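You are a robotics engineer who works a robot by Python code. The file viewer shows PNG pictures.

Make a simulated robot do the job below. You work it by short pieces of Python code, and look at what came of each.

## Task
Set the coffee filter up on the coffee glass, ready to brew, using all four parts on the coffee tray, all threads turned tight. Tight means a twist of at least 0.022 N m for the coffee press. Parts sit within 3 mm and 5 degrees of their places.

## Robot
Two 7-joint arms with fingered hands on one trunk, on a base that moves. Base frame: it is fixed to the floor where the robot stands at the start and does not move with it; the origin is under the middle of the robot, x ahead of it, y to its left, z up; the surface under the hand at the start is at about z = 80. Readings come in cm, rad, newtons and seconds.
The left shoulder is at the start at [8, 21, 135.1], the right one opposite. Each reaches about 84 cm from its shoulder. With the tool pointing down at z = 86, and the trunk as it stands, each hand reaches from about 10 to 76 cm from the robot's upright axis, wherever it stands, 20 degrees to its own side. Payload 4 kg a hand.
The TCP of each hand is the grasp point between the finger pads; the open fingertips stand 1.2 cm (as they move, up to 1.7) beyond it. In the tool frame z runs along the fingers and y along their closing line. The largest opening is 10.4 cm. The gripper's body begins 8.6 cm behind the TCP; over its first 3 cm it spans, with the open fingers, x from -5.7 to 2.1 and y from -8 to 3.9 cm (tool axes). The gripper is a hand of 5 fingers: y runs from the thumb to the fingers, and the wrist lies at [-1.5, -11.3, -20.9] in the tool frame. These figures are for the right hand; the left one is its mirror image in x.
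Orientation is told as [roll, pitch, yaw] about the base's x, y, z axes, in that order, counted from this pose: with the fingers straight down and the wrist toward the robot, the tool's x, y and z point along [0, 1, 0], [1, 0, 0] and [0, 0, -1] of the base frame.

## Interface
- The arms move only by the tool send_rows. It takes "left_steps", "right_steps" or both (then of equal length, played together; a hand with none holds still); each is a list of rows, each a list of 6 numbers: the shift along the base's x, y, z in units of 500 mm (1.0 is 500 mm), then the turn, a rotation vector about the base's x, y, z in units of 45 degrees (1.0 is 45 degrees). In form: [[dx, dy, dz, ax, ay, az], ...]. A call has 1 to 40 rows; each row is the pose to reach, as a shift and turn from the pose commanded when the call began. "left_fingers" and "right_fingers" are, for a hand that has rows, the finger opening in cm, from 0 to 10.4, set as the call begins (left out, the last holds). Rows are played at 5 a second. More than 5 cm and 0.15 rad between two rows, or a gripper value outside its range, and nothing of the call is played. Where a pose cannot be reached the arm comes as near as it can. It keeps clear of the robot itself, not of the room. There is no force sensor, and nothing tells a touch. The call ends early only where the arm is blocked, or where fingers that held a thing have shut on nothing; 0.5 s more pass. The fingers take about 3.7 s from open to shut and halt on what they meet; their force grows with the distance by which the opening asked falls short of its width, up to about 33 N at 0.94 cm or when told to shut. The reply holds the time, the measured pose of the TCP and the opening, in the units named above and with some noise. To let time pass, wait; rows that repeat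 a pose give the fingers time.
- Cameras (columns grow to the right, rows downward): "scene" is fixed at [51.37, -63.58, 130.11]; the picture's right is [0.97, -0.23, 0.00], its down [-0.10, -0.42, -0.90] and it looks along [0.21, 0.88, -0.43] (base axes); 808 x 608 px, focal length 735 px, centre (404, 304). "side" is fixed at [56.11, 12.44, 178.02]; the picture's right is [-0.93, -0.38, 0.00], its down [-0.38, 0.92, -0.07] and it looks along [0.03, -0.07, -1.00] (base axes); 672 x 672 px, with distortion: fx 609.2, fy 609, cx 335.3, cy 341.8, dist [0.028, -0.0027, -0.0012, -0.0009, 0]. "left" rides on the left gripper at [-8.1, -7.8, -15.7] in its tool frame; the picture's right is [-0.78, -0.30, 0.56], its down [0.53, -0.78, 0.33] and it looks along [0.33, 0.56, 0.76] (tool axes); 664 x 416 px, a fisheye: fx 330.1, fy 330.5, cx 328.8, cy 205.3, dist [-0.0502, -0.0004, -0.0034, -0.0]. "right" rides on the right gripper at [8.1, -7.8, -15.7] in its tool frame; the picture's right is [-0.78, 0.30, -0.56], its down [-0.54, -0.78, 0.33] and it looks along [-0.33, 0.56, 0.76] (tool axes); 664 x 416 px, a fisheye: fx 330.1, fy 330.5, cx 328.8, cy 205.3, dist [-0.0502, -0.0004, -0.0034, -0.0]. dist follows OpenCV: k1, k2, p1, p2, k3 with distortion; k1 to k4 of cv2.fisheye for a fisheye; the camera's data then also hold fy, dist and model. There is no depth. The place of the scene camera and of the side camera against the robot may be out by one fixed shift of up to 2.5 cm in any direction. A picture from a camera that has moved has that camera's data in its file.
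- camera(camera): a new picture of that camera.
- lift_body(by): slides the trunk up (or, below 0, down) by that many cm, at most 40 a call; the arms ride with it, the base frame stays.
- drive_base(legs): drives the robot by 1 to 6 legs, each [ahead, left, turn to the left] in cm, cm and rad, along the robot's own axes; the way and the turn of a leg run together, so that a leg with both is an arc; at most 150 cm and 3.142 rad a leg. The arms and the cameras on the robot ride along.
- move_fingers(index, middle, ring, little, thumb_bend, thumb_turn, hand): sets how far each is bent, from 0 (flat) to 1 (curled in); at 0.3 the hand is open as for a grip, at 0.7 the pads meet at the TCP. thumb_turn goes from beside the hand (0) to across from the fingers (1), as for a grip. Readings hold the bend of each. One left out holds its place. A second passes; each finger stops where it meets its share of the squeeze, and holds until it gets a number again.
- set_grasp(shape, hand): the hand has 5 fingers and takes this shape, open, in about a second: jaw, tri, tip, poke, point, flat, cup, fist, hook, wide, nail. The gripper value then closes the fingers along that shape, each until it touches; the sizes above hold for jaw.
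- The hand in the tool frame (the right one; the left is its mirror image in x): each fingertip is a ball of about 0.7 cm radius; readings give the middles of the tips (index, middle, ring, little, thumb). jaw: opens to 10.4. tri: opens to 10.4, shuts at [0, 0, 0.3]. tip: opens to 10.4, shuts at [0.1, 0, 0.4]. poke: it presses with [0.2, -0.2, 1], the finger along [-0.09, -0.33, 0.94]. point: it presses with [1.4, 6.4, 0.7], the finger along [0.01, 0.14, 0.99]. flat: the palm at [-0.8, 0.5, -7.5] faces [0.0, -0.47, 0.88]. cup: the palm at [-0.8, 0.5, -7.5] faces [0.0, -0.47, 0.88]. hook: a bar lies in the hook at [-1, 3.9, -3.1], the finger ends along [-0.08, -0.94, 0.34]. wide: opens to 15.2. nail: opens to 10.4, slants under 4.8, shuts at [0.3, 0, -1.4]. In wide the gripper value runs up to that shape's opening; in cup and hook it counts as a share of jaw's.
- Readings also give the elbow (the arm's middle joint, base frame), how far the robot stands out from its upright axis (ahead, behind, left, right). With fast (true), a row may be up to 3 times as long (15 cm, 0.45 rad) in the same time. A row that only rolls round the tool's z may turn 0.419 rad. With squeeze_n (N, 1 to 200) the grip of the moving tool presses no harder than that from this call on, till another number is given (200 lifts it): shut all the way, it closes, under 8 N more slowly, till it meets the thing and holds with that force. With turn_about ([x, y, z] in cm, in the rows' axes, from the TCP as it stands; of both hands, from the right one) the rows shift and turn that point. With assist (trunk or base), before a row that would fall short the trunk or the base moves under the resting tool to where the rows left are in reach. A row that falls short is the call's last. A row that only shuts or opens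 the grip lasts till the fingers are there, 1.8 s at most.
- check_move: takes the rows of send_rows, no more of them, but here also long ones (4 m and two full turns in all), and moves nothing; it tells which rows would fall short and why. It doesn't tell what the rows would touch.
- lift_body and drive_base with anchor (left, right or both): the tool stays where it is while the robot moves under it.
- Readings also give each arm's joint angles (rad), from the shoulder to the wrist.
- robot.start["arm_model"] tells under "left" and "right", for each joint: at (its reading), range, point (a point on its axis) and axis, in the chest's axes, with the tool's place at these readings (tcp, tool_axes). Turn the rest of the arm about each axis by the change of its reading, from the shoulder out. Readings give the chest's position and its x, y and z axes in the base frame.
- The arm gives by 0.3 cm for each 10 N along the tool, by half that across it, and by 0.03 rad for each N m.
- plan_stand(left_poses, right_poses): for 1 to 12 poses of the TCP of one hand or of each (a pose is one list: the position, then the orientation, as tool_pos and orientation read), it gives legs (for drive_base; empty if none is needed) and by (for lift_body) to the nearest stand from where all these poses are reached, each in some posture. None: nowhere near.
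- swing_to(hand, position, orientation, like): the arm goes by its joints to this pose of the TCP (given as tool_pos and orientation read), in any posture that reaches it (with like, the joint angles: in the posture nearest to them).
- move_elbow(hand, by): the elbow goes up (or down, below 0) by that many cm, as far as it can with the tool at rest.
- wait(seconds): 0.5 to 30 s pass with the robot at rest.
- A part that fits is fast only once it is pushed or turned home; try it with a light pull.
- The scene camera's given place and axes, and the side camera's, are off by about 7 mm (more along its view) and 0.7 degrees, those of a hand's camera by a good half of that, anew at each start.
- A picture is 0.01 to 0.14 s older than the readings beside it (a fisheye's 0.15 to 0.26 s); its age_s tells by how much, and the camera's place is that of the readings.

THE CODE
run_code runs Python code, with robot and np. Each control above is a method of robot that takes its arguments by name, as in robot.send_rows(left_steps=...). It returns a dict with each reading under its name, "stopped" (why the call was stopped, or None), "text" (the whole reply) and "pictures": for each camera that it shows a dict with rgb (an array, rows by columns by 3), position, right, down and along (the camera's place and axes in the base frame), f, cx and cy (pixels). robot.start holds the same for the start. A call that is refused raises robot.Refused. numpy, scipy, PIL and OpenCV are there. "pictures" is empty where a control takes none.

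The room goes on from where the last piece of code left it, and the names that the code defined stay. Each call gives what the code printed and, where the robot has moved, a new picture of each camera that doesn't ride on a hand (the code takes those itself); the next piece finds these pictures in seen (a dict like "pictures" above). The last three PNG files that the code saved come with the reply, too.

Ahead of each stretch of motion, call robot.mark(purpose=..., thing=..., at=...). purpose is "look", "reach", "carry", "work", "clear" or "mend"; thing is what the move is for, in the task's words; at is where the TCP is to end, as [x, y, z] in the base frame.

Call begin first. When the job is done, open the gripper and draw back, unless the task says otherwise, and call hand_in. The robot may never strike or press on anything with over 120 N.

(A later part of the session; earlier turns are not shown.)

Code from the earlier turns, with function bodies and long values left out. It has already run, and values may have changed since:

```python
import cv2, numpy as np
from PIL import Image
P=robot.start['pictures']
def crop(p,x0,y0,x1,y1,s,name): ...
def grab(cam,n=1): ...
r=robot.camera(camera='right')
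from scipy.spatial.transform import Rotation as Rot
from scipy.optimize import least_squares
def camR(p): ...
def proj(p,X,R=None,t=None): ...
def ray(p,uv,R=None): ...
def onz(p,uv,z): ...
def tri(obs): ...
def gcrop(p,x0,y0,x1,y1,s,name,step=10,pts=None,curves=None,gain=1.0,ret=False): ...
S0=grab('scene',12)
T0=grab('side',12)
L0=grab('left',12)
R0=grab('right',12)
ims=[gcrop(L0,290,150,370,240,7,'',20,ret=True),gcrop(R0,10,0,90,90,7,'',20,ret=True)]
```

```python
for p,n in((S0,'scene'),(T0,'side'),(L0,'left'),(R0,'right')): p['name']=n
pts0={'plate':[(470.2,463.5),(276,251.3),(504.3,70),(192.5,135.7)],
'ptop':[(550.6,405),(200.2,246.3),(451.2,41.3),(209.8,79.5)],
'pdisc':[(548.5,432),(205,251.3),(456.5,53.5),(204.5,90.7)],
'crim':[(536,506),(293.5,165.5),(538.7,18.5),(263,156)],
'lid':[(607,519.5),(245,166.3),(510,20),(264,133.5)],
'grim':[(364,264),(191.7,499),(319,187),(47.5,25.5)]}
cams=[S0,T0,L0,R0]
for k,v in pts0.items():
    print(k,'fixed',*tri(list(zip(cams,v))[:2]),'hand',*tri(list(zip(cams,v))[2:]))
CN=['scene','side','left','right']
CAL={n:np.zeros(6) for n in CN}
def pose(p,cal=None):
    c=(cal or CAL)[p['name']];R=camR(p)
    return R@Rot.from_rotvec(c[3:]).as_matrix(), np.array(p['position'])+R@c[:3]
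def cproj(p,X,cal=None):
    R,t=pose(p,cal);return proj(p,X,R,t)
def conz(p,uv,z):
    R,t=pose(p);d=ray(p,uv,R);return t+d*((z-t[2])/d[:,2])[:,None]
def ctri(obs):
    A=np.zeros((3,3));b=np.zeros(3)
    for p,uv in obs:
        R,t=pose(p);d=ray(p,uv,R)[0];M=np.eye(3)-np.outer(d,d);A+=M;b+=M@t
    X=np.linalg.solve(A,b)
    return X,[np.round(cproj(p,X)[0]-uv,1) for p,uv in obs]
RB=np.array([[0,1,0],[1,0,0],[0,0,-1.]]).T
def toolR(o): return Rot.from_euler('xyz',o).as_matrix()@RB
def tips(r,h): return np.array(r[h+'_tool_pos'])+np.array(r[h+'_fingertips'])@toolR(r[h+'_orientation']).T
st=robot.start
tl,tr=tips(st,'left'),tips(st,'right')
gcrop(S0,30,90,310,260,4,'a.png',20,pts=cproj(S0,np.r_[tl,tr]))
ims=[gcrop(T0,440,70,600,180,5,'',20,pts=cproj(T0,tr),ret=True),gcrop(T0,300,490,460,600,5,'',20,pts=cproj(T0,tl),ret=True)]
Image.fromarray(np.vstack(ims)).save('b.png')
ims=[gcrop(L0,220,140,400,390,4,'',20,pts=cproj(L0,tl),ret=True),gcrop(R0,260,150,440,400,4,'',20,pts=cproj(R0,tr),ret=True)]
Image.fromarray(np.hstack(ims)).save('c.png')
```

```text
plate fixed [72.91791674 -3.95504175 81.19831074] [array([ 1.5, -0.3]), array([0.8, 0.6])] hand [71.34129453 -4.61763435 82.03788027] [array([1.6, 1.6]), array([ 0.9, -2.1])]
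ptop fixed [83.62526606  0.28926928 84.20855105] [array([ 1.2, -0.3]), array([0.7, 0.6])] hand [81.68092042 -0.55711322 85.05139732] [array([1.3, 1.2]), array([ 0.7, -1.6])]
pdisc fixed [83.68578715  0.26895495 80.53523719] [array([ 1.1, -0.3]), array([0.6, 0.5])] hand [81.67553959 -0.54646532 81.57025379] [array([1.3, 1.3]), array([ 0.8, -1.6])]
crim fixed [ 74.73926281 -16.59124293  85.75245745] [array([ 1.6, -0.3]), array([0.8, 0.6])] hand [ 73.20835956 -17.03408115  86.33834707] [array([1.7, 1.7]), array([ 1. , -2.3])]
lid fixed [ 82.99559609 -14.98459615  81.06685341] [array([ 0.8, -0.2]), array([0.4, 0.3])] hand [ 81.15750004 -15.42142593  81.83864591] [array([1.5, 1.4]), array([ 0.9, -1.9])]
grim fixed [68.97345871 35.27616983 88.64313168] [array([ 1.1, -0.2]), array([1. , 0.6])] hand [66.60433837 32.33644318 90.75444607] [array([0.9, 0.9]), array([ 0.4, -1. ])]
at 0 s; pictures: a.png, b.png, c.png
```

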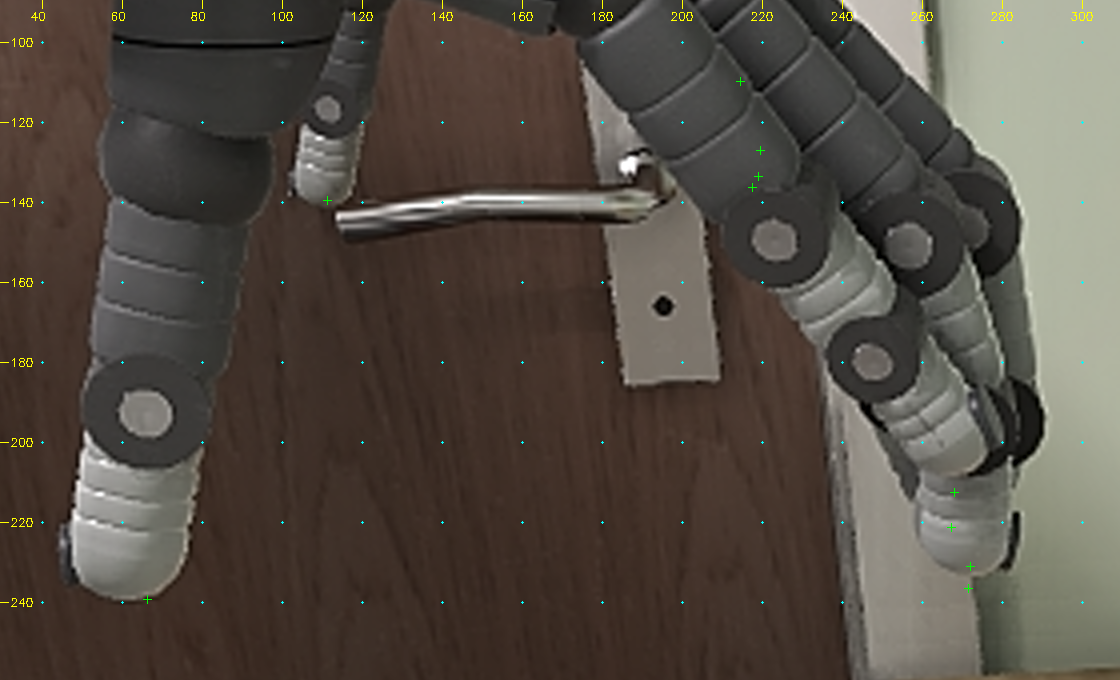

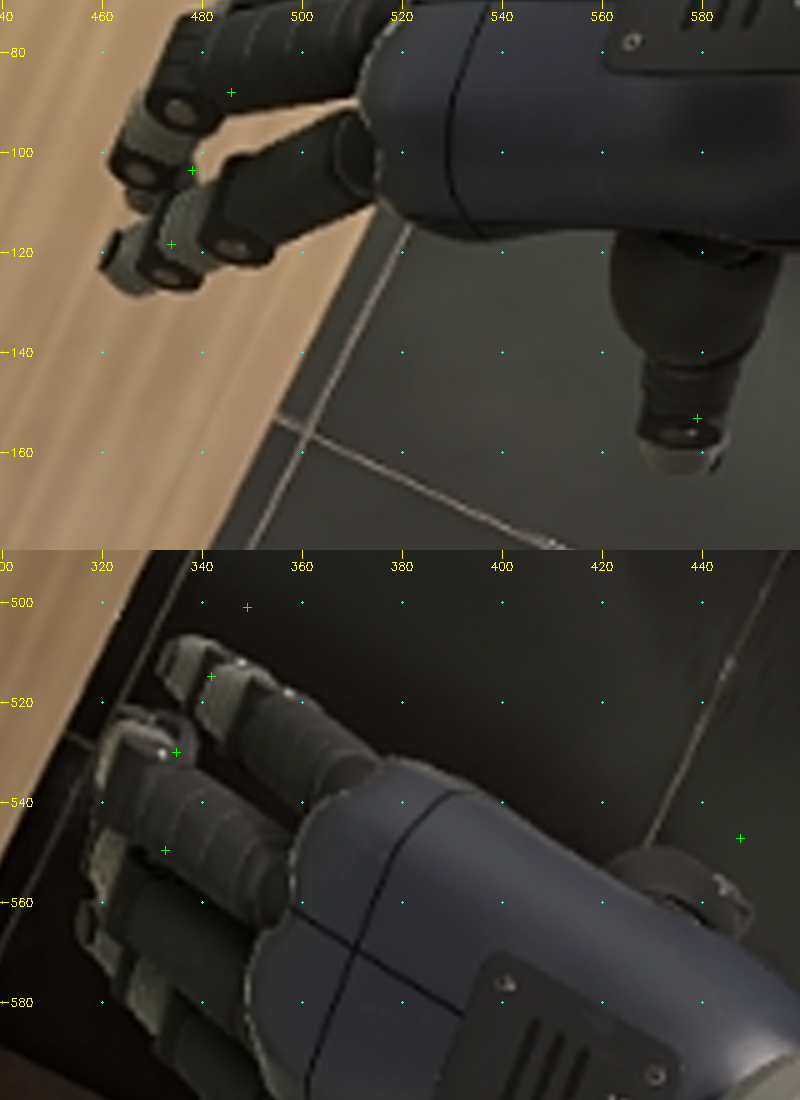

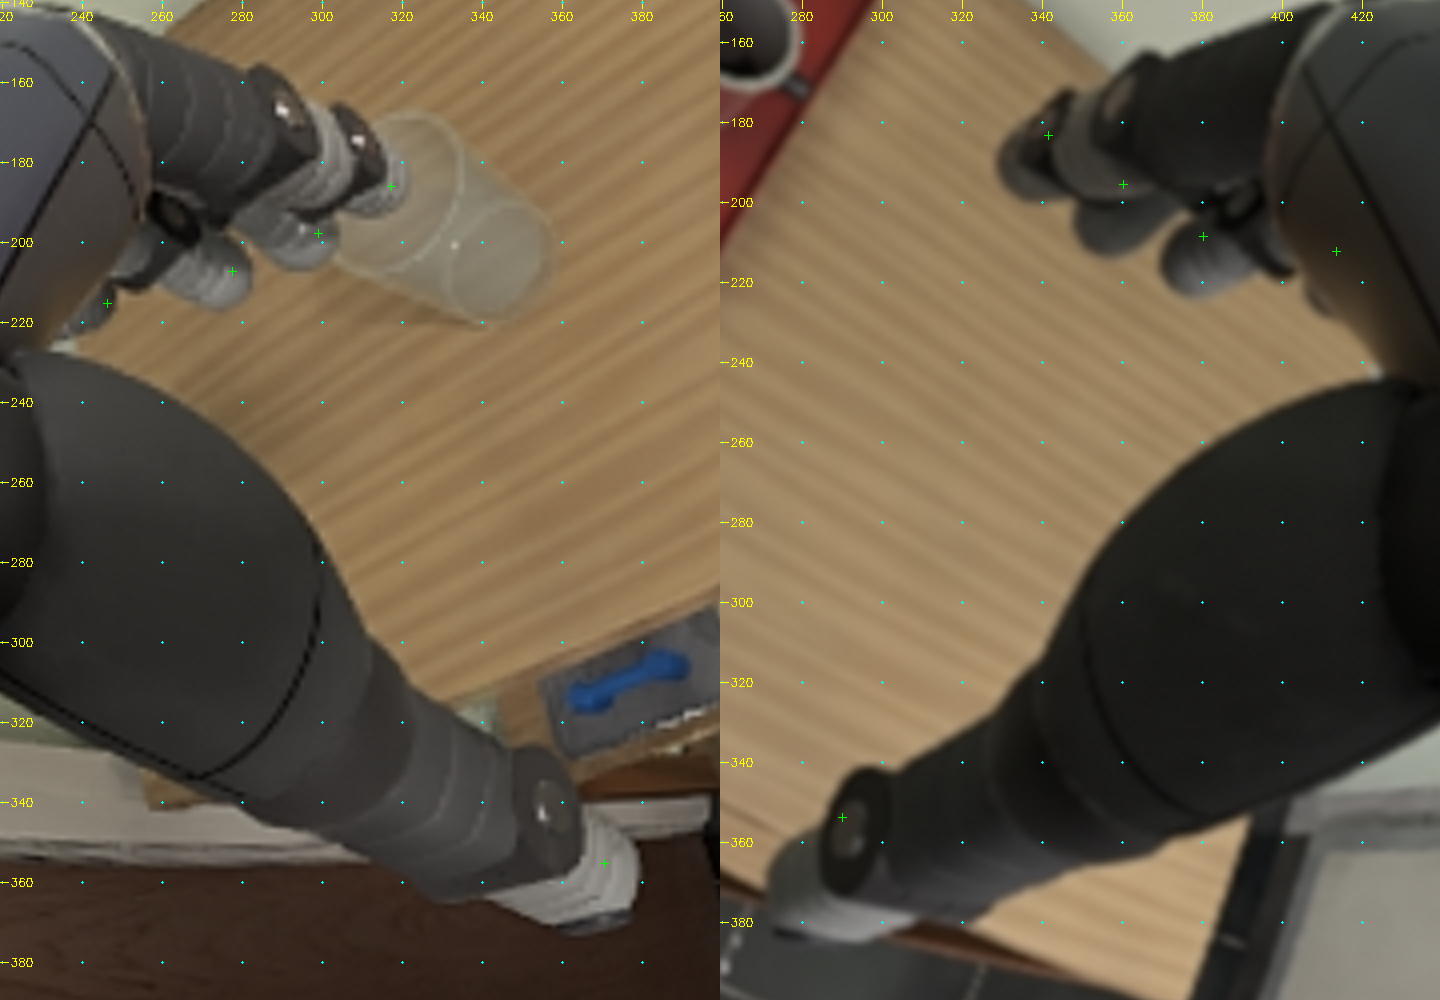

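```python
CAMT={'left':np.array([-8.1,-7.8,-15.7]),'right':np.array([8.1,-7.8,-15.7])}
for p,h in((L0,'left'),(R0,'right')):
    Rt=toolR(st[h+'_orientation']);print(h,np.round(Rt.T@camR(p),4),Rt.T@(p['position']-np.array(st[h+'_tool_pos'])))
nom=np.array([[0.6,5.83,0.3],[-1.1,5.92,0.36],[-2.8,5.95,0],[-4.3,5.68,-1.87],[0,-5.88,0.21]])
def wt(h,t=nom,r=st):
    t=t*([-1,1,1] if h=='left' else 1);return np.array(r[h+'_tool_pos'])+t@toolR(r[h+'_orientation']).T
tl,tr=wt('left'),wt('right')
KN=[(S0,tr[4],(62,225),2),(S0,tl[4],(110.5,133.5),1.2),(S0,tr[2],(270,222),2),(T0,tr[4],(575.5,156),1.5),(T0,tr[0],(467,122),1.5),(T0,tl[0],(338.3,513),1.5),
(L0,tl[1],(294.5,197),2),(L0,tl[2],(273,207.3),2),(L0,tl[0],(312,184),2),(L0,tl[4],(365,357),2.5),
(R0,tr[0],(339,189.5),2),(R0,tr[1],(358,203),2),(R0,tr[2],(379.5,214),2),(R0,tr[4],(285.5,370),2.5)]
keys=list(pts0)
def res(x):
    cal={n:x[6*i:6*i+6] for i,n in enumerate(CN)};sh=x[24:27];X=x[27:].reshape(-1,3);o=[]
    for n,p in(('scene',S0),('side',T0)):
        o+=list((camR(p)@cal[n][:3]-sh)/0.7)+list(cal[n][3:]/0.009)
    o+=list(sh/1.3)
    for n in('left','right'): o+=list(cal[n][:3]/0.3)+list(cal[n][3:]/0.005)
    for p,Y,uv,s in KN:o+=list((cproj(p,Y,cal)[0]-uv)/s)
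    for k,Y in zip(keys,X):
        for p,uv in zip(cams,pts0[k]):o+=list((cproj(p,Y,cal)[0]-uv)/0.6)
    return np.array(o)
x0=np.r_[np.zeros(27),np.ravel([tri(list(zip(cams,pts0[k])))[0] for k in keys])]
s=least_squares(res,x0);print(s.cost)
for i,n in enumerate(CN):CAL[n]=s.x[6*i:6*i+6];print(n,np.round(CAL[n],4))
print(s.x[24:27]);X0=dict(zip(keys,s.x[27:].reshape(-1,3)));print(X0)
print(np.round(s.fun[27:55],1))
print('table front',conz(T0,[(562,14),(405,335),(245,668)],80),'back',conz(T0,[(260,5),(130,255),(3,490)],80))
print('tray',conz(T0,[(245,116),(364,175),(288,327),(167,268)],81))
print('base',conz(T0,[(465,358),(452,420),(482,490),(545,325)],25))
```

```text
left [[-0.7759  0.5351  0.3341]
 [-0.296  -0.7765  0.5563]
 [ 0.5571  0.3327  0.7609]] [ -7.93        -7.90168424 -15.83422831]
right [[-0.7756 -0.5344 -0.3359]
 [ 0.2935 -0.7765  0.5575]
 [-0.5588  0.3338  0.7592]] [  7.96326411  -8.02358199 -15.62608897]
12.365490944459566
scene [ 1.914e-01  8.468e-01  2.753e-01  3.000e-04 -3.200e-03  5.000e-03]
side [ 9.6000e-01 -5.4740e-01  1.7844e+00  5.0000e-03  1.2000e-03 -1.0000e-04]
left [ 3.019e-01  4.660e-02 -5.700e-03 -1.300e-03 -6.000e-04  3.000e-04]
right [ 3.110e-02 -4.762e-01  6.765e-01 -6.000e-04  9.300e-03 -2.700e-03]
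[-0.20810267 -0.50009944 -1.14534494]
{'plate': array([72.20237737, -5.13264929, 81.19275337]), 'ptop': array([82.7329354 , -0.99866146, 84.12971785]), 'pdisc': array([82.78231787, -1.01582408, 80.53489112]), 'crim': array([ 73.99596119, -17.60088469,  85.69534317]), 'lid': array([ 82.10360306, -16.0322914 ,  81.07923226]), 'grim': array([68.32343101, 33.28523096, 88.62504861])}
[-0.1  0.1 -0.   0.3  0.6 -0.5  0.4  0.5  0.1 -0.7  0.2  0.2  0.3 -0.
  0.7  0.3  0.7 -0.  -0.2 -0.7 -0.1 -0.1 -0.2 -0.2 -0.2 -0.1 -0.1 -0.8]
table front [[ 44.01521386 -59.22868478  80.        ]
 [ 48.33231435  -0.66585934  80.        ]
 [ 52.16681168  55.47832636  80.        ]] back [[ 90.39769592 -42.13508943  80.        ]
 [ 93.71331594   3.96296485  80.        ]
 [ 96.92032607  44.99666024  80.        ]]
tray [[ 85.24490297 -23.66401409  81.        ]
 [ 63.94920986 -21.93425778  81.        ]
 [ 65.90413347   5.20602466  81.        ]
 [ 87.12932161   3.74720587  81.        ]]
base [[ 28.3331893   -7.85600742  25.        ]
 [ 25.77651892   7.62151697  25.        ]
 [ 12.87468779  20.67975051  25.        ]
 [ 12.88746426 -23.00543602  25.        ]]
at 0 s; pictures: none, as the robot has not moved
```

```python
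from scipy.ndimage import map_coordinates, gaussian_filter1d
def circ(c,a): a=np.asarray(a,float);return np.c_[c[0]+c[3]*np.cos(a),c[1]+c[3]*np.sin(a),np.full(len(a),c[2])]
def chan(p,ch):
    I=p['rgb'].astype(float)
    if ch=='g': return I[...,1]
    if ch=='b': return I[...,2]
    if ch=='gr': return I[...,1]-I[...,0]
    if ch=='br': return I[...,2]-I[...,0]
    return I@[.299,.587,.114]
def edges(p,c,pol,ch='y',arcs=((0,360),),w=2.0,thr=4,da=6,rel=False):
    # pol +1: inside brighter, -1: inside darker, 0: bright ridge, 2: any ; rel: angles counted from direction to camera
    I=chan(p,ch);out=[]
    a=np.radians(np.concatenate([np.arange(a0,a1,da) for a0,a1 in arcs]).astype(float))
    if rel:
        t=pose(p)[1];a=a+np.arctan2(t[1]-c[1],t[0]-c[0])
    u=cproj(p,circ(c,a));tn=cproj(p,circ(c,a+1e-3))-u;tn/=np.linalg.norm(tn,axis=1)[:,None]
    n=np.c_[tn[:,1],-tn[:,0]];cc=cproj(p,c[:3])[0];n*=np.sign(((u-cc)*n).sum(1))[:,None]
    s=np.arange(-w-1.5,w+1.51,0.1)
    for ui,ni,ti in zip(u,n,tn):
        if not(3<ui[0]<I.shape[1]-4 and 3<ui[1]<I.shape[0]-4): continue
        v=0
        for k in(-0.7,0,0.7):
            q=ui+s[:,None]*ni+k*ti;v=v+map_coordinates(I,[q[:,1],q[:,0]],order=1)/3
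        if pol==0: g=-gaussian_filter1d(v,7,order=2,mode='nearest')*100
        else:
            g=gaussian_filter1d(v,5,order=1,mode='nearest')*10;g=np.abs(g) if pol==2 else -pol*g
        g[np.abs(s)>w+0.01]=-1e9;i=np.argmax(g)
        if g[i]>thr and abs(s[i])<w-0.05: out.append(ui+s[i]*ni)
    return np.array(out).reshape(-1,2)
def cres(p,c,E,cal=None):
    R,t=pose(p,cal);d=ray(p,E,R);X=t+d*((c[2]-t[2])/d[:,2])[:,None]
    a=np.arctan2(X[:,1]-c[1],X[:,0]-c[0]);u=proj(p,circ(c,a),R,t);tn=proj(p,circ(c,a+1e-3),R,t)-u;tn/=np.linalg.norm(tn,axis=1)[:,None]
    return (E-u)[:,0]*tn[:,1]-(E-u)[:,1]*tn[:,0]
def fitc(c,obs,fix={},it=2,w=2.0):
    c=np.array(c,float)
    for k,v in fix.items():c[k]=v
    fr=[i for i in range(4) if i not in fix]
    for j in range(it):
        Es=[(o[0],edges(o[0],c,o[1],**{**dict(w=w if j==0 else min(w,1.3)),**(o[2] if len(o)>2 else {})})) for o in obs]
        def f(x):
            cc=c.copy();cc[fr]=x;return np.concatenate([cres(p,cc,E) for p,E in Es if len(E)])
        s=least_squares(f,c[fr],loss='soft_l1',f_scale=0.3);c[fr]=s.x
    return c,Es,np.round(np.median(np.abs(s.fun)),2)
C={};ED={}
def do(k,c,obs,**kw):
    C[k],ED[k],m=fitc(c,obs,**kw);print(k,np.round(C[k],2),m,[len(E) for p,E in ED[k]])
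do('plate',[*X0['plate'],4.7],[(p,1) for p in cams])
do('pdisc',[*X0['pdisc'],2.5],[(p,1) for p in cams])
do('ptop',[*X0['ptop'],0.78],[(p,1,dict(da=20)) for p in cams],w=1.2)
do('crim',[*X0['crim'],3.05],[(p,1) for p in cams],w=1.5)
do('crimi',[*X0['crim'],2.68],[(p,-1) for p in cams],w=1.5)
do('lid',[*X0['lid'],3.4],[(p,1) for p in cams])
do('grim',[*X0['grim'],3.55],[(p,0,dict(thr=1.5)) for p in cams])
A=np.radians(np.arange(0,360,6))
def show(p,box,s,name,cs=None,**kw):
    return gcrop(p,*box,s,name,kw.pop('step',20),curves=[cproj(p,circ(c,A)) for c in (cs if cs is not None else C.values())],**kw)
show(S0,(410,390,660,590),5,'a.png');show(T0,(180,130,330,290),7,'b.png')
```

```text
plate [72.18 -5.13 81.44  4.67] 0.16 [60, 60, 60, 60]
pdisc [82.77 -1.01 80.55  2.51] 0.19 [57, 60, 58, 54]
ptop [82.76 -0.99 84.11  0.8 ] 0.19 [18, 16, 18, 18]
crim [ 73.97 -17.58  85.78   3.1 ] 0.19 [59, 60, 56, 48]
crimi [ 73.98 -17.57  85.77   2.71] 0.15 [56, 60, 60, 58]
lid [ 82.09 -16.02  81.14   3.43] 0.1 [53, 60, 58, 48]
grim [68.34 33.36 88.57  3.42] 0.29 [60, 60, 49, 59]
at 0 s; pictures: a.png, b.png
```

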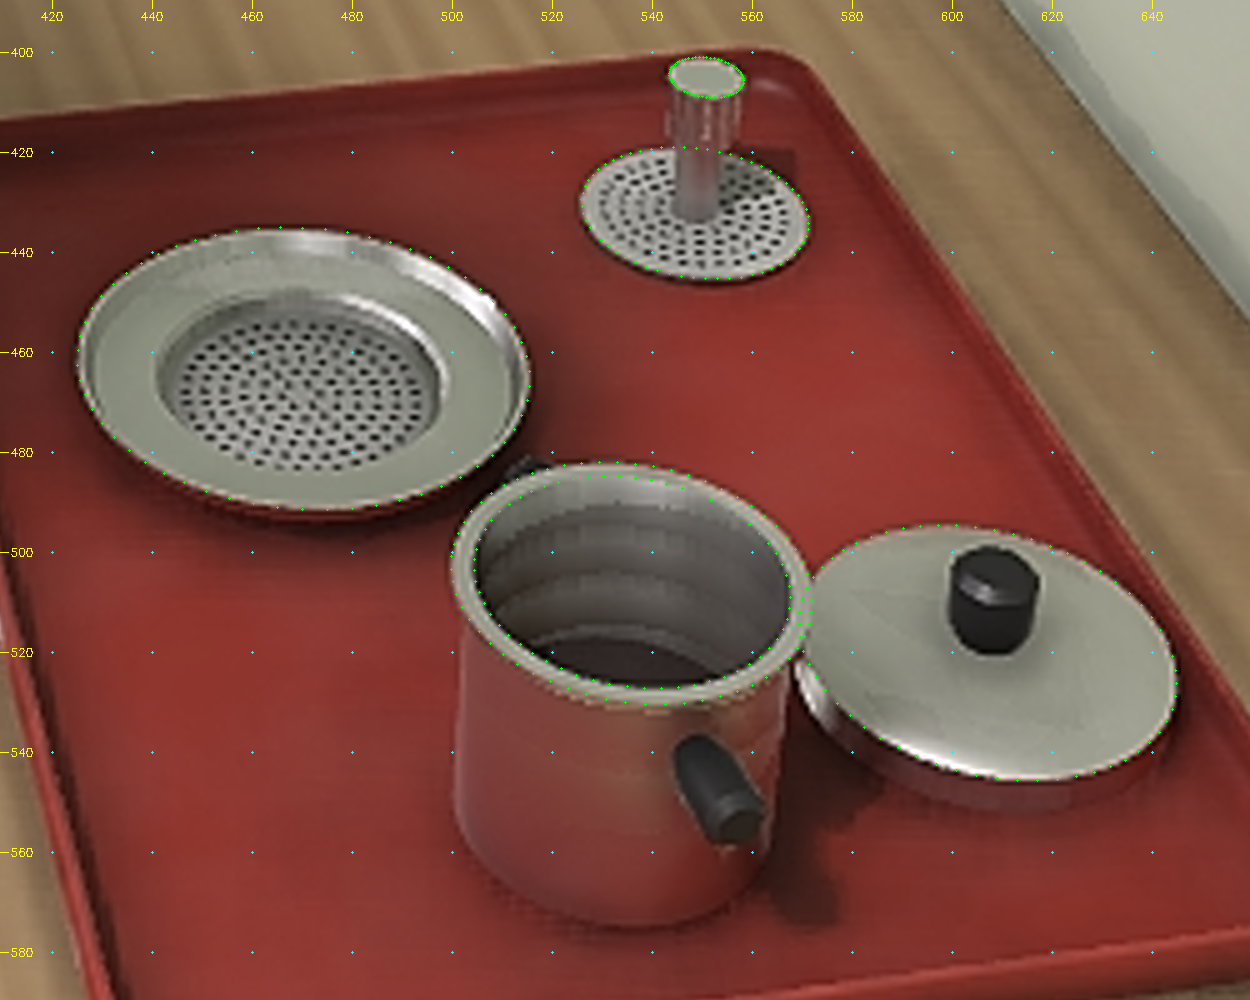

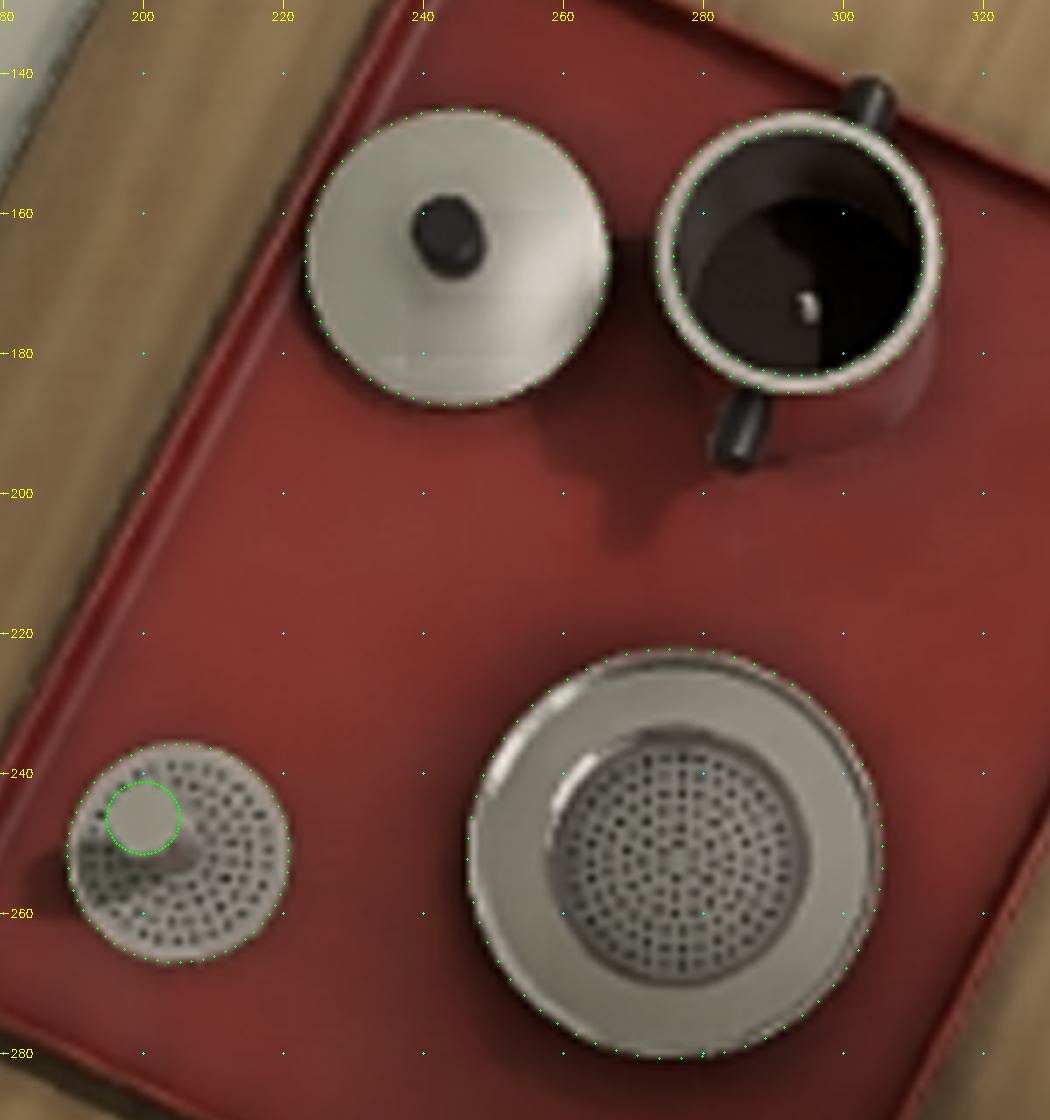

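```python
def zr(p,c,uvs,r=None):
    uvs=np.array(uvs,float)
    if r is None:
        s=least_squares(lambda x:cres(p,[c[0],c[1],x[0],x[1]],uvs),[c[2],c[3]]);return np.round(s.x,2)
    s=least_squares(lambda x:cres(p,[c[0],c[1],x[0],r],uvs),[c[2]]);return np.round(s.x,2)
def zax(p,c,uv):
    s=least_squares(lambda x:cproj(p,[c[0],c[1],x[0]])[0]-uv,[c[2]]);return np.round(s.x,2),np.round(s.fun,1)
cc=C['crim']
print('chamber bottom',zr(S0,[*cc[:2],80.3,2.8],[(501,552),(510,566),(537,575),(555,570),(563,560)]))
print('coffee',zr(S0,[*cc[:2],82.3,2.7],[(516,518.5),(532,517),(550,521.5)],2.7),zr(T0,[*cc[:2],82.3,2.7],[(296,157.7),(283,163),(278.6,173)],2.7))
print('post',zax(T0,cc,(294.8,172.4)),zax(R0,cc,(256.3,163.3)))
print('lid knob top',zr(S0,[*C['lid'][:2],83,.7],[(599.6,504),(608,499),(617.3,506),(609,510.5)]),'bottom',zr(S0,[*C['lid'][:2],81.5,.7],[(599.5,514),(608,520.3),(616.3,515)]))
print('lid bottom',zr(S0,[*C['lid'][:2],80.4,3.3],[(570,527),(590,546),(615,551.3),(635,545)]))
print('press knob bottom',zr(S0,[*C['ptop'][:2],83,.8],[(543,416.5),(556.8,417.5)],0.8), 'stem r', (553.5-544.7)/2/ (558.3-543.2)*2*.8)
print('recess top',zr(S0,[*C['plate'][:2],81,3],[(440.7,464),(468,448),(499.7,466),(472,484)]),'floor',zr(S0,[*C['plate'][:2],80.5,2.8],[(444,467),(468,452.3),(497.7,468)]))
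print('plate under',zr(S0,[*C['plate'][:2],81,4.4],[(472,494),(450,490.5),(495,490)],4.4),'flat edge',zr(S0,[*C['plate'][:2],81,4.4],[(428,463),(468,440.3),(512,466)]))
print('handle near',ctri([(S0,(557.3,553.5)),(T0,(305,142.3)),(R0,(280.8,172.8))]))
print('handle far',ctri([(L0,(526.3,32.8)),(T0,(284.3,195.5)),(R0,(239.3,146))]))
print('glass bottom',zr(S0,[*C['grim'][:2],80,3],[(346,319),(367,327),(386,317)]))
show(S0,(325,245,405,335),8,'a.png');show(T0,(155,450,235,540),8,'b.png')
gcrop(T0,265,135,325,200,14,'c.png',10,gain=2.2)
for z in(120,130,140,150):print(z,conz(T0,[(168,3),(85,160),(2,310)],z)[:,:2].round(1).tolist(),conz(T0,[(72,42)],z)[:,:2].round(1))
```

```text
chamber bottom [80.49  2.81]
coffee [82.11] [81.92]
post (array([82.88]), array([ 0.1, -0. ])) (array([82.78]), array([0., 0.]))
lid knob top [82.84  0.8 ] bottom [81.72  0.78]
lid bottom [80.4   3.36]
press knob bottom [82.71] stem r 0.4662251655629144
recess top [80.97  3.04] floor [80.56  2.8 ]
plate under [80.86] flat edge [80.96  4.37]
handle near (array([ 74.07242456, -22.04796309,  84.44221523]), [array([-0.6, -0.1]), array([-0.4, -0. ]), array([0.1, 0.2])])
handle far (array([ 73.71380787, -13.21742961,  84.55174686]), [array([-0.4,  0.3]), array([ 0.6, -0.6]), array([-0. , -0.2])])
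glass bottom [79.88  3.  ]
120 [[84.1, -16.7], [85.3, 0.4], [86.6, 16.2]] [[90.9 -9.7]]
130 [[79.0, -11.7], [80.0, 2.3], [81.1, 15.4]] [[84.6 -5.9]]
140 [[73.9, -6.7], [74.7, 4.3], [75.5, 14.5]] [[78.3 -2.2]]
150 [[68.8, -1.7], [69.4, 6.3], [70.0, 13.7]] [[72.   1.6]]
at 0 s; pictures: a.png, b.png, c.png
```

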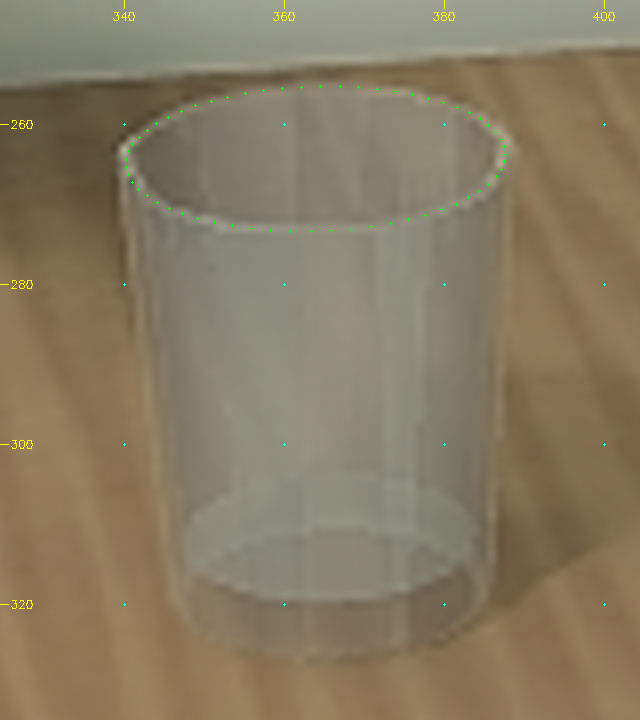

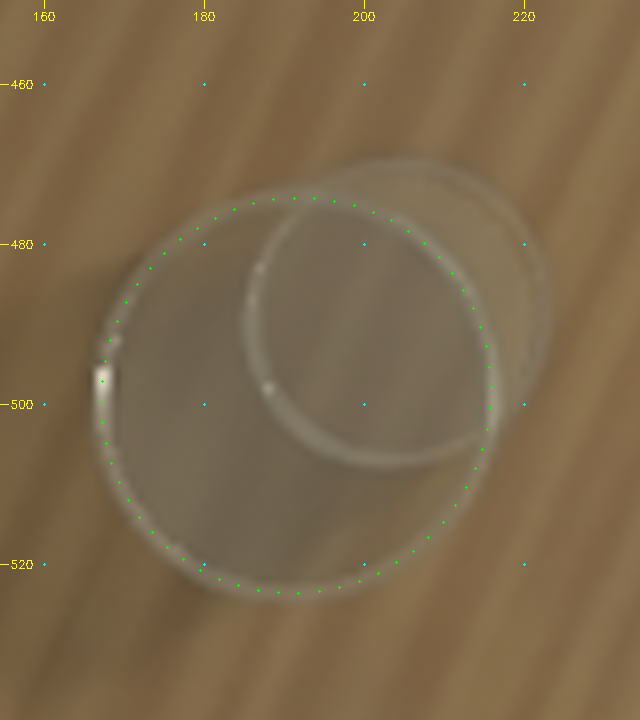

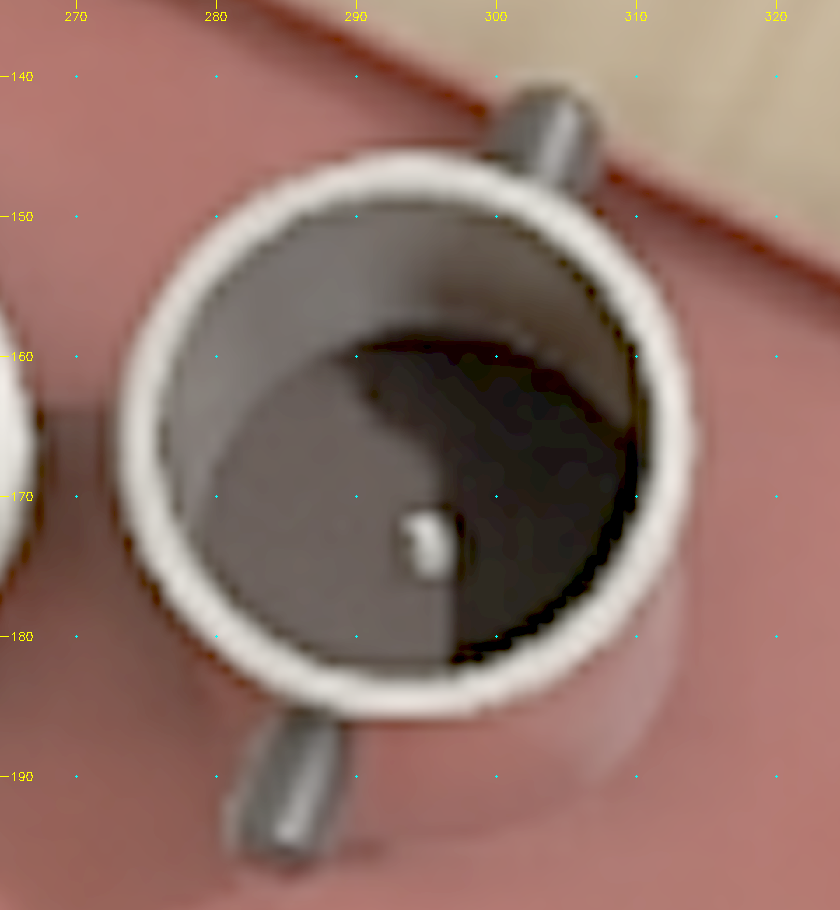

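```python
AM=st['arm_model']
def fk(h,q,full=False):
    m=AM[h];R=np.eye(3);t=np.zeros(3);ps=[]
    for i in range(7):
        a=np.array(m['axis'][i]);a/=np.linalg.norm(a);p=np.array(m['point'][i]);Ri=Rot.from_rotvec(a*(q[i]-m['at'][i])).as_matrix()
        ps.append(R@p+t);t=R@(p-Ri@p)+t;R=R@Ri
    T=R@np.array(m['tcp'])+t;Rt=R@np.array(m['tool_axes']).T
    return (T,Rt,ps) if full else (T,Rt)
def ik(h,pos,R,chest,q0):
    m=AM[h];lo,hi=np.array(m['range']).T;q0=np.clip(q0,lo+.031,hi-.031)
    def f(q):
        T,Rt=fk(h,q);return np.r_[(T+chest-pos),30*Rot.from_matrix(Rt@R.T).as_rotvec(),0.15*(q-q0)]
    s=least_squares(f,q0,bounds=(lo+.03,hi-.03));return s.x,np.linalg.norm(s.fun[:6])
D=np.radians
for ch in([12,0,135.1],[12,5,135.1]):
    ch=np.array(ch,float);print('chest',ch)
    q=np.array(AM['right']['at'])
    for nm,pos,y in[('press',[82.8,-1,83.2],30)]+[('ch',[74,-17.6,85.5],y) for y in(30,60,90,120,140,160,120,60,0,-30,-60,-80)]+[('lid',[82.1,-16,82.5],0),('glass',[68.3,33.4,96],30),('glass',[68.3,33.4,96],60)]:
        q,e=ik('right',np.array(pos),toolR([0,0,D(y)]),ch,q);print(nm,y,round(e,2),q.round(2),(fk('right',q,1)[2][3]+ch).round(0))
    q=np.array(AM['left']['at'])
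    for nm,pos,o in[('plate',[72.2,-5.1,81.6],[0,0,-20]),('glass',[68.3,33.4,90],[0,0,0]),('handle',[73.8,-13.8,84.7],[-50,0,0]),('handle',[73.8,-13.8,84.7],[-50,0,-20])]:
        q,e=ik('left',np.array(pos),toolR(D(o)),ch,q);print(nm,o,round(e,2),q.round(2),(fk('left',q,1)[2][3]+ch).round(0))
print('green tray corners',ctri([(L0,(504,263)),(R0,(76,231))]),ctri([(L0,(616,194)),(R0,(185,314))]))
R_,t_=pose(R0);d=ray(R0,[(604,15)],R_)[0];k=(93.4+0.075*t_[1]-t_[0])/(d[0]-0.075*d[1]);print('bracket',t_+k*d)
```

```text
chest [ 12.    0.  135.1]
press 30 3.47 [-0.25  1.01  0.09  0.06  0.29 -0.44 -0.56] [ 43. -15. 118.]
ch 30 0.0 [ 0.02  0.61  0.13  0.8   0.39 -0.92 -0.83] [ 35. -21. 109.]
ch 60 0.0 [ 0.11  0.85  0.16  0.4   0.56 -1.11 -1.49] [ 41. -23. 114.]
ch 90 2.72 [ 0.13  1.06  0.13  0.06  0.54 -1.25 -1.96] [ 45. -24. 119.]
ch 120 6.33 [ 0.09  1.09  0.05  0.06  0.46 -1.44 -2.31] [ 45. -23. 120.]
ch 140 8.08 [ 0.04  1.11 -0.01  0.06  0.39 -1.54 -2.56] [ 46. -22. 120.]
ch 160 9.13 [-0.01  1.12 -0.08  0.06  0.3  -1.61 -2.81] [ 46. -21. 120.]
ch 120 6.33 [ 0.09  1.09  0.09  0.06  0.43 -1.44 -2.32] [ 45. -23. 120.]
ch 60 0.0 [ 0.08  0.86  0.28  0.4   0.46 -1.12 -1.51] [ 41. -22. 114.]
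ch 0 0.0 [-0.31  0.54  0.49  0.94 -0.17 -0.79 -0.13] [ 33. -16. 109.]
ch -30 0.0 [-0.41  0.6   0.48  0.86 -0.69 -0.89  0.75] [ 34. -14. 109.]
ch -60 0.0 [-0.38  0.79  0.41  0.54 -0.96 -1.14  1.45] [ 38. -13. 113.]
ch -80 0.23 [-0.29  1.04  0.36  0.06 -1.03 -1.25  1.93] [ 43. -13. 118.]
lid 0 0.33 [-0.09  0.99  0.59  0.06 -0.64 -0.39  0.11] [ 44. -18. 117.]
glass 30 3.97 [-0.89  1.24  0.47  0.06 -0.78 -0.64  0.53] [ 37.   1. 124.]
glass 60 4.38 [-0.81  1.24  0.75  0.06 -0.46 -0.62 -0.44] [ 38.   0. 124.]
plate [0, 0, -20] 0.01 [-0.42  0.73 -0.12  0.48 -0.06 -0.57  0.23] [ 37.  14. 111.]
glass [0, 0, 0] 0.0 [ 0.25  0.41  0.16  1.24  0.21 -1.05 -0.47] [ 30.  23. 107.]
handle [-50, 0, 0] 0.14 [-0.43  0.86  0.85  0.06  0.98 -0.37 -0.93] [ 39.  11. 115.]
handle [-50, 0, -20] 3.65 [-0.34  0.9   0.66  0.06  0.8  -0.65 -0.82] [ 41.  12. 115.]
chest [ 12.    5.  135.1]
press 30 2.69 [-0.16  1.01  0.13  0.06  0.35 -0.48 -0.72] [ 44. -12. 118.]
ch 30 0.0 [ 0.11  0.64  0.18  0.76  0.42 -0.96 -0.97] [ 36. -17. 110.]
ch 60 0.0 [ 0.21  0.92  0.2   0.28  0.53 -1.12 -1.6 ] [ 42. -20. 115.]
ch 90 3.36 [ 0.22  1.07  0.15  0.06  0.5  -1.29 -2.03] [ 44. -21. 119.]
ch 120 6.8 [ 0.17  1.1   0.07  0.06  0.41 -1.47 -2.38] [ 45. -20. 120.]
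ch 140 8.37 [ 0.12  1.11  0.01  0.06  0.33 -1.56 -2.63] [ 46. -19. 120.]
ch 160 9.21 [ 0.06  1.12 -0.07  0.06  0.24 -1.62 -2.88] [ 46. -18. 120.]
ch 120 6.8 [ 0.17  1.1   0.11  0.06  0.37 -1.47 -2.38] [ 45. -20. 120.]
ch 60 0.0 [ 0.19  0.93  0.3   0.28  0.45 -1.13 -1.62] [ 42. -20. 116.]
ch 0 0.0 [-0.2   0.55  0.53  0.94 -0.09 -0.8  -0.3 ] [ 33. -12. 109.]
ch -30 0.0 [-0.33  0.58  0.53  0.89 -0.63 -0.85  0.6 ] [ 34. -10. 109.]
ch -60 0.0 [-0.32  0.74  0.46  0.63 -0.96 -1.09  1.33] [ 37.  -9. 112.]
ch -80 0.0 [-0.24  0.95  0.41  0.23 -1.06 -1.23  1.79] [ 42. -10. 116.]
lid 0 0.25 [ 0.    0.99  0.7   0.06 -0.59 -0.39 -0.12] [ 44. -15. 117.]
glass 30 0.82 [-0.84  1.23  0.52  0.06 -0.78 -0.67  0.44] [ 38.   5. 124.]
glass 60 1.52 [-0.75  1.24  0.8   0.06 -0.46 -0.67 -0.54] [ 39.   4. 124.]
plate [0, 0, -20] 0.01 [-0.53  0.89 -0.16  0.19 -0.14 -0.47  0.43] [ 39.  15. 115.]
glass [0, 0, 0] 0.0 [ 0.13  0.36  0.14  1.3   0.14 -1.04 -0.32] [ 28.  27. 106.]
handle [-50, 0, 0] 1.73 [-0.53  0.88  0.89  0.06  1.01 -0.27 -0.94] [ 38.  13. 115.]
handle [-50, 0, -20] 4.9 [-0.44  0.92  0.68  0.06  0.81 -0.56 -0.78] [ 40.  15. 116.]
green tray corners (array([52.40839688, 13.69186387, 40.45628199]), [array([0.4, 0.5]), array([ 0.2, -0.6])]) (array([ 49.1440961 , -24.25026169,  41.99403094]), [array([-1.1, -1.5]), array([-0.6,  1.8])])
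bracket [ 90.5165687  -38.44575068 143.68512447]
at 0 s; pictures: none, as the robot has not moved
```

```python
for ch in([13,3,120],[13,3,114],[15,3,118]):
    ch=np.array(ch,float);print('chest',ch)
    q=np.array(AM['right']['at'])
    for nm,pos,y in[('press',[82.8,-1,83.2],30),('press',[82.8,-1,83.2],0)]+[('ch',[74,-17.6,85.5],y) for y in(30,60,90,105,120,140,120,60,0,-30,-60)]+[('lid',[82.1,-16,82.5],0),('glass',[68.3,33.4,96],30),('glass',[68.3,33.4,96],60)]:
        q,e=ik('right',np.array(pos),toolR([0,0,D(y)]),ch,q);print(nm,y,round(e,2),q.round(2),(fk('right',q,1)[2][3]+ch).round(0))
    q=np.array(AM['left']['at'])
    for nm,pos,o in[('plate',[72.2,-5.1,81.6],[0,0,-20]),('glass',[68.3,33.4,90],[0,0,0]),('handle',[73.8,-13.8,84.7],[-50,0,0]),('handle',[73.8,-13.8,84.7],[-50,0,-20])]:
        q,e=ik('left',np.array(pos),toolR(D(o)),ch,q);print(nm,o,round(e,2),q.round(2),(fk('left',q,1)[2][3]+ch).round(0))
```

```text
chest [ 13.   3. 120.]
press 30 0.01 [-0.17  0.99 -0.07  0.59  0.29 -0.97 -0.39] [ 44. -14. 102.]
press 0 0.0 [-0.26  0.95 -0.11  0.67 -0.14 -1.    0.39] [ 43. -12. 101.]
ch 30 0.0 [ 0.16  0.66 -0.03  1.23  0.4  -1.37 -0.64] [ 37. -21.  95.]
ch 60 0.0 [ 0.22  0.84 -0.03  0.93  0.63 -1.54 -1.19] [ 41. -23.  98.]
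ch 90 0.0 [ 0.21  1.1  -0.07  0.46  0.7  -1.67 -1.72] [ 46. -24. 105.]
ch 105 0.23 [ 0.18  1.31 -0.1   0.06  0.68 -1.66 -2.04] [ 49. -23. 110.]
ch 120 2.01 [ 0.15  1.32 -0.14  0.06  0.64 -1.75 -2.23] [ 49. -23. 111.]
ch 140 3.81 [ 0.1   1.33 -0.21  0.06  0.58 -1.85 -2.51] [ 49. -21. 111.]
ch 120 2.01 [ 0.15  1.32 -0.14  0.06  0.64 -1.75 -2.23] [ 49. -22. 111.]
ch 60 0.0 [ 0.14  0.84  0.13  0.93  0.52 -1.57 -1.24] [ 42. -21.  99.]
ch 0 0.0 [-0.11  0.58  0.21  1.36 -0.06 -1.29 -0.1 ] [ 35. -16.  94.]
ch -30 0.0 [-0.24  0.61  0.2   1.31 -0.45 -1.36  0.54] [ 36. -14.  94.]
ch -60 0.0 [-0.31  0.75  0.19  1.09 -0.72 -1.55  1.1 ] [ 39. -12.  97.]
lid 0 0.0 [-0.08  0.82  0.16  0.87 -0.09 -1.04 -0.05] [ 41. -16.  98.]
glass 30 0.0 [-0.86  1.38 -0.    0.28 -0.23 -1.05  0.39] [ 40.   4. 112.]
glass 60 0.0 [-0.77  1.44  0.18  0.15  0.04 -0.98 -0.37] [ 42.   3. 114.]
plate [0, 0, -20] 0.0 [-0.43  0.73 -0.19  1.   -0.03 -1.09  0.27] [38. 17. 96.]
glass [0, 0, 0] 0.0 [ 0.21  0.53  0.11  1.6   0.14 -1.52 -0.29] [34. 27. 93.]
handle [-50, 0, 0] 0.0 [-0.58  0.66  0.23  0.92  0.44 -0.66  0.41] [35. 14. 95.]
handle [-50, 0, -20] 0.0 [-0.45  0.87  0.29  0.58  0.76 -0.89 -0.19] [40. 14. 99.]
chest [ 13.   3. 114.]
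press 30 0.0 [-0.16  1.03 -0.08  0.71  0.28 -1.13 -0.34] [ 45. -14.  97.]
press 0 0.0 [-0.25  1.   -0.12  0.78 -0.11 -1.16  0.36] [ 44. -12.  96.]
ch 30 0.0 [ 0.16  0.75 -0.02  1.3   0.4  -1.52 -0.58] [ 39. -21.  91.]
ch 60 0.0 [ 0.22  0.91 -0.02  1.01  0.63 -1.67 -1.1 ] [ 43. -23.  94.]
ch 90 0.0 [ 0.22  1.15 -0.07  0.58  0.72 -1.8  -1.62] [ 47. -24. 100.]
ch 105 0.0 [ 0.19  1.32 -0.11  0.25  0.71 -1.81 -1.92] [ 49. -24. 105.]
ch 120 1.21 [ 0.15  1.41 -0.15  0.06  0.67 -1.85 -2.18] [ 50. -23. 107.]
ch 140 3.05 [ 0.1   1.42 -0.22  0.06  0.61 -1.95 -2.47] [ 50. -21. 108.]
ch 120 1.21 [ 0.15  1.41 -0.15  0.06  0.67 -1.85 -2.18] [ 50. -23. 107.]
ch 60 0.0 [ 0.14  0.92  0.14  1.01  0.51 -1.7  -1.15] [ 43. -21.  94.]
ch 0 0.0 [-0.1   0.68  0.19  1.43 -0.07 -1.46 -0.1 ] [ 38. -16.  90.]
ch -30 0.0 [-0.21  0.71  0.16  1.38 -0.44 -1.52  0.48] [ 38. -14.  90.]
ch -60 0.0 [-0.28  0.83  0.15  1.17 -0.71 -1.69  1.02] [ 41. -12.  92.]
lid 0 0.0 [-0.08  0.88  0.15  0.97 -0.09 -1.2  -0.05] [ 42. -16.  93.]
glass 30 0.0 [-0.86  1.48 -0.01  0.28 -0.21 -1.15  0.36] [ 40.   4. 109.]
glass 60 0.0 [-0.77  1.54  0.17  0.15  0.03 -1.08 -0.34] [ 42.   3. 111.]
plate [0, 0, -20] 0.0 [-0.42  0.79 -0.19  1.1  -0.01 -1.25  0.25] [39. 16. 92.]
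glass [0, 0, 0] 0.0 [ 0.22  0.67  0.1   1.64  0.13 -1.69 -0.26] [37. 28. 89.]
handle [-50, 0, 0] 0.0 [-0.57  0.69  0.2   1.07  0.35 -0.81  0.55] [35. 14. 90.]
handle [-50, 0, -20] 0.0 [-0.45  0.88  0.25  0.76  0.69 -1.01 -0.  ] [40. 14. 93.]
chest [ 15.   3. 118.]
press 30 0.0 [-0.15  0.91 -0.1   0.79  0.28 -1.09 -0.33] [ 45. -15.  98.]
press 0 0.0 [-0.26  0.88 -0.12  0.85 -0.13 -1.12  0.38] [ 44. -13.  97.]
ch 30 0.0 [ 0.17  0.63 -0.02  1.35  0.4  -1.46 -0.61] [ 38. -21.  93.]
ch 60 0.0 [ 0.23  0.79 -0.03  1.08  0.63 -1.63 -1.14] [ 42. -23.  96.]
ch 90 0.0 [ 0.23  1.01 -0.09  0.69  0.72 -1.78 -1.63] [ 46. -24. 101.]
ch 105 0.0 [ 0.21  1.15 -0.13  0.43  0.73 -1.82 -1.9 ] [ 49. -24. 104.]
ch 120 0.16 [ 0.15  1.34 -0.18  0.06  0.69 -1.81 -2.22] [ 51. -23. 109.]
ch 140 1.96 [ 0.1   1.35 -0.25  0.06  0.63 -1.91 -2.49] [ 51. -21. 110.]
ch 120 0.16 [ 0.15  1.34 -0.18  0.06  0.69 -1.81 -2.22] [ 51. -23. 109.]
ch 60 0.0 [ 0.15  0.79  0.11  1.08  0.54 -1.66 -1.18] [ 43. -21.  96.]
ch 0 0.0 [-0.09  0.55  0.17  1.48 -0.04 -1.38 -0.09] [ 37. -16.  91.]
ch -30 0.0 [-0.22  0.58  0.15  1.43 -0.43 -1.45  0.52] [ 37. -14.  92.]
ch -60 0.0 [-0.3   0.71  0.15  1.23 -0.7  -1.65  1.06] [ 40. -12.  94.]
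lid 0 0.0 [-0.07  0.76  0.12  1.03 -0.06 -1.14 -0.04] [ 42. -16.  95.]
glass 30 0.0 [-0.87  1.32 -0.05  0.46 -0.18 -1.18  0.39] [ 41.   4. 109.]
glass 60 0.0 [-0.79  1.35  0.07  0.4   0.11 -1.13 -0.31] [ 43.   3. 110.]
plate [0, 0, -20] 0.0 [-0.42  0.69 -0.21  1.13 -0.04 -1.18  0.29] [39. 17. 94.]
glass [0, 0, 0] 0.0 [ 0.22  0.53  0.11  1.7   0.14 -1.61 -0.29] [36. 27. 91.]
handle [-50, 0, 0] 0.0 [-0.58  0.6   0.18  1.07  0.38 -0.72  0.53] [35. 15. 92.]
handle [-50, 0, -20] 0.0 [-0.46  0.78  0.22  0.79  0.75 -0.95 -0.04] [40. 15. 95.]
at 0 s; pictures: none, as the robot has not moved
```

```python
def g(cam,n=6):
    p=grab(cam,n);p['name']=cam;return p
def rep(r,h=None):
    print('t',r['time_s'],'stopped',r['stopped'])
    for hh in ([h] if h else ['left','right']):
        print(hh,r[hh+'_tool_pos'],r[hh+'_orientation'],'gap',r[hh+'_finger_gap'],'q',r[hh+'_joint angles'],'elbow',r[hh+'_elbow'])
        print('  tips',r[hh+'_fingertips'],r[hh+'_bend'])
robot.mark(purpose='reach',thing='filter plate on the coffee tray',at=[72.2,-5.1,81.7])
r=robot.drive_base(legs=[[14.5,3,0]]);print(r['text'])
r1=r;L1=g('left');R1=g('right');S1=g('scene');T1=g('side')
r=robot.lift_body(by=-16);print(r['text'])
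r2=r;L2=g('left');R2=g('right');S2=g('scene');T2=g('side')
show(L2,(0,0,664,416),2,'a.png',step=0);show(R2,(0,0,664,416),2,'b.png',step=0)
```

```text
time_s: 2.1
left_tool_pos: [58.77, 26.88, 111.44]
left_orientation: [-0.001, 0.002, -0.005]
left_finger_gap: 10.38
left_shape: jaw
left_bend: [0.3, 0.3, 0.3, 0.3, 0.3, 0.97]
left_fingertips: [[-0.58, 5.73, 0.27], [1.08, 5.89, 0.31], [2.77, 6.03, -0.08], [4.32, 5.64, -1.82], [-0.09, -5.86, 0.15]]
left_joint angles: [0.171, 0.394, 0.014, 2.142, 0.112, -1.897, -0.115]
left_elbow: [32.22, 25.4, 106.52]
right_tool_pos: [61.59, -17.21, 115.18]
right_orientation: [0.001, 0.001, -0.004]
right_finger_gap: 10.36
right_shape: jaw
right_bend: [0.3, 0.3, 0.3, 0.3, 0.3, 0.97]
right_fingertips: [[0.59, 5.81, 0.31], [-1.1, 5.97, 0.37], [-2.83, 5.84, 0.07], [-4.29, 5.69, -1.88], [-0.01, -5.81, 0.28]]
right_joint angles: [0.101, 0.585, -0.096, 2.058, 0.059, -1.991, 0.042]
right_elbow: [37.26, -20.03, 109.3]
trunk travel left (down, up): [-72.6, 11.4]
robot x, y, heading: [14.26, 2.75, -0.005]
stands out: [54.8, 27.0, 30.4, 28.0]
chest position: [14.81, 3.1, 135.1]
chest axes: [[1.0, -0.0046, -0.003], [0.0046, 1.0, -0.0002], [0.003, 0.0002, 1.0]]
time_s: 4.6
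left_tool_pos: [58.69, 26.82, 95.57]
left_orientation: [-0.001, 0.0, -0.005]
left_finger_gap: 10.38
left_shape: jaw
left_bend: [0.3, 0.3, 0.3, 0.3, 0.3, 0.97]
left_fingertips: [[-0.58, 5.73, 0.27], [1.08, 5.89, 0.31], [2.77, 6.03, -0.08], [4.32, 5.64, -1.82], [-0.09, -5.86, 0.15]]
left_joint angles: [0.169, 0.396, 0.016, 2.14, 0.11, -1.895, -0.115]
left_elbow: [32.01, 25.36, 90.36]
right_tool_pos: [61.41, -17.33, 99.31]
right_orientation: [0.002, 0.002, -0.007]
right_finger_gap: 10.36
right_shape: jaw
right_bend: [0.3, 0.3, 0.3, 0.3, 0.3, 0.97]
right_fingertips: [[0.59, 5.81, 0.31], [-1.1, 5.97, 0.37], [-2.83, 5.84, 0.07], [-4.29, 5.69, -1.88], [-0.01, -5.81, 0.28]]
right_joint angles: [0.101, 0.585, -0.098, 2.056, 0.061, -1.991, 0.042]
right_elbow: [36.86, -19.76, 93.16]
trunk travel left (down, up): [-56.6, 27.4]
robot x, y, heading: [14.25, 2.74, -0.005]
stands out: [54.7, 27.0, 30.3, 28.1]
chest position: [14.56, 2.94, 119.05]
chest axes: [[1.0, -0.0046, -0.002], [0.0046, 1.0, -0.0001], [0.002, 0.0001, 1.0]]
at 5 s; pictures: scene, side, a.png, b.png
```

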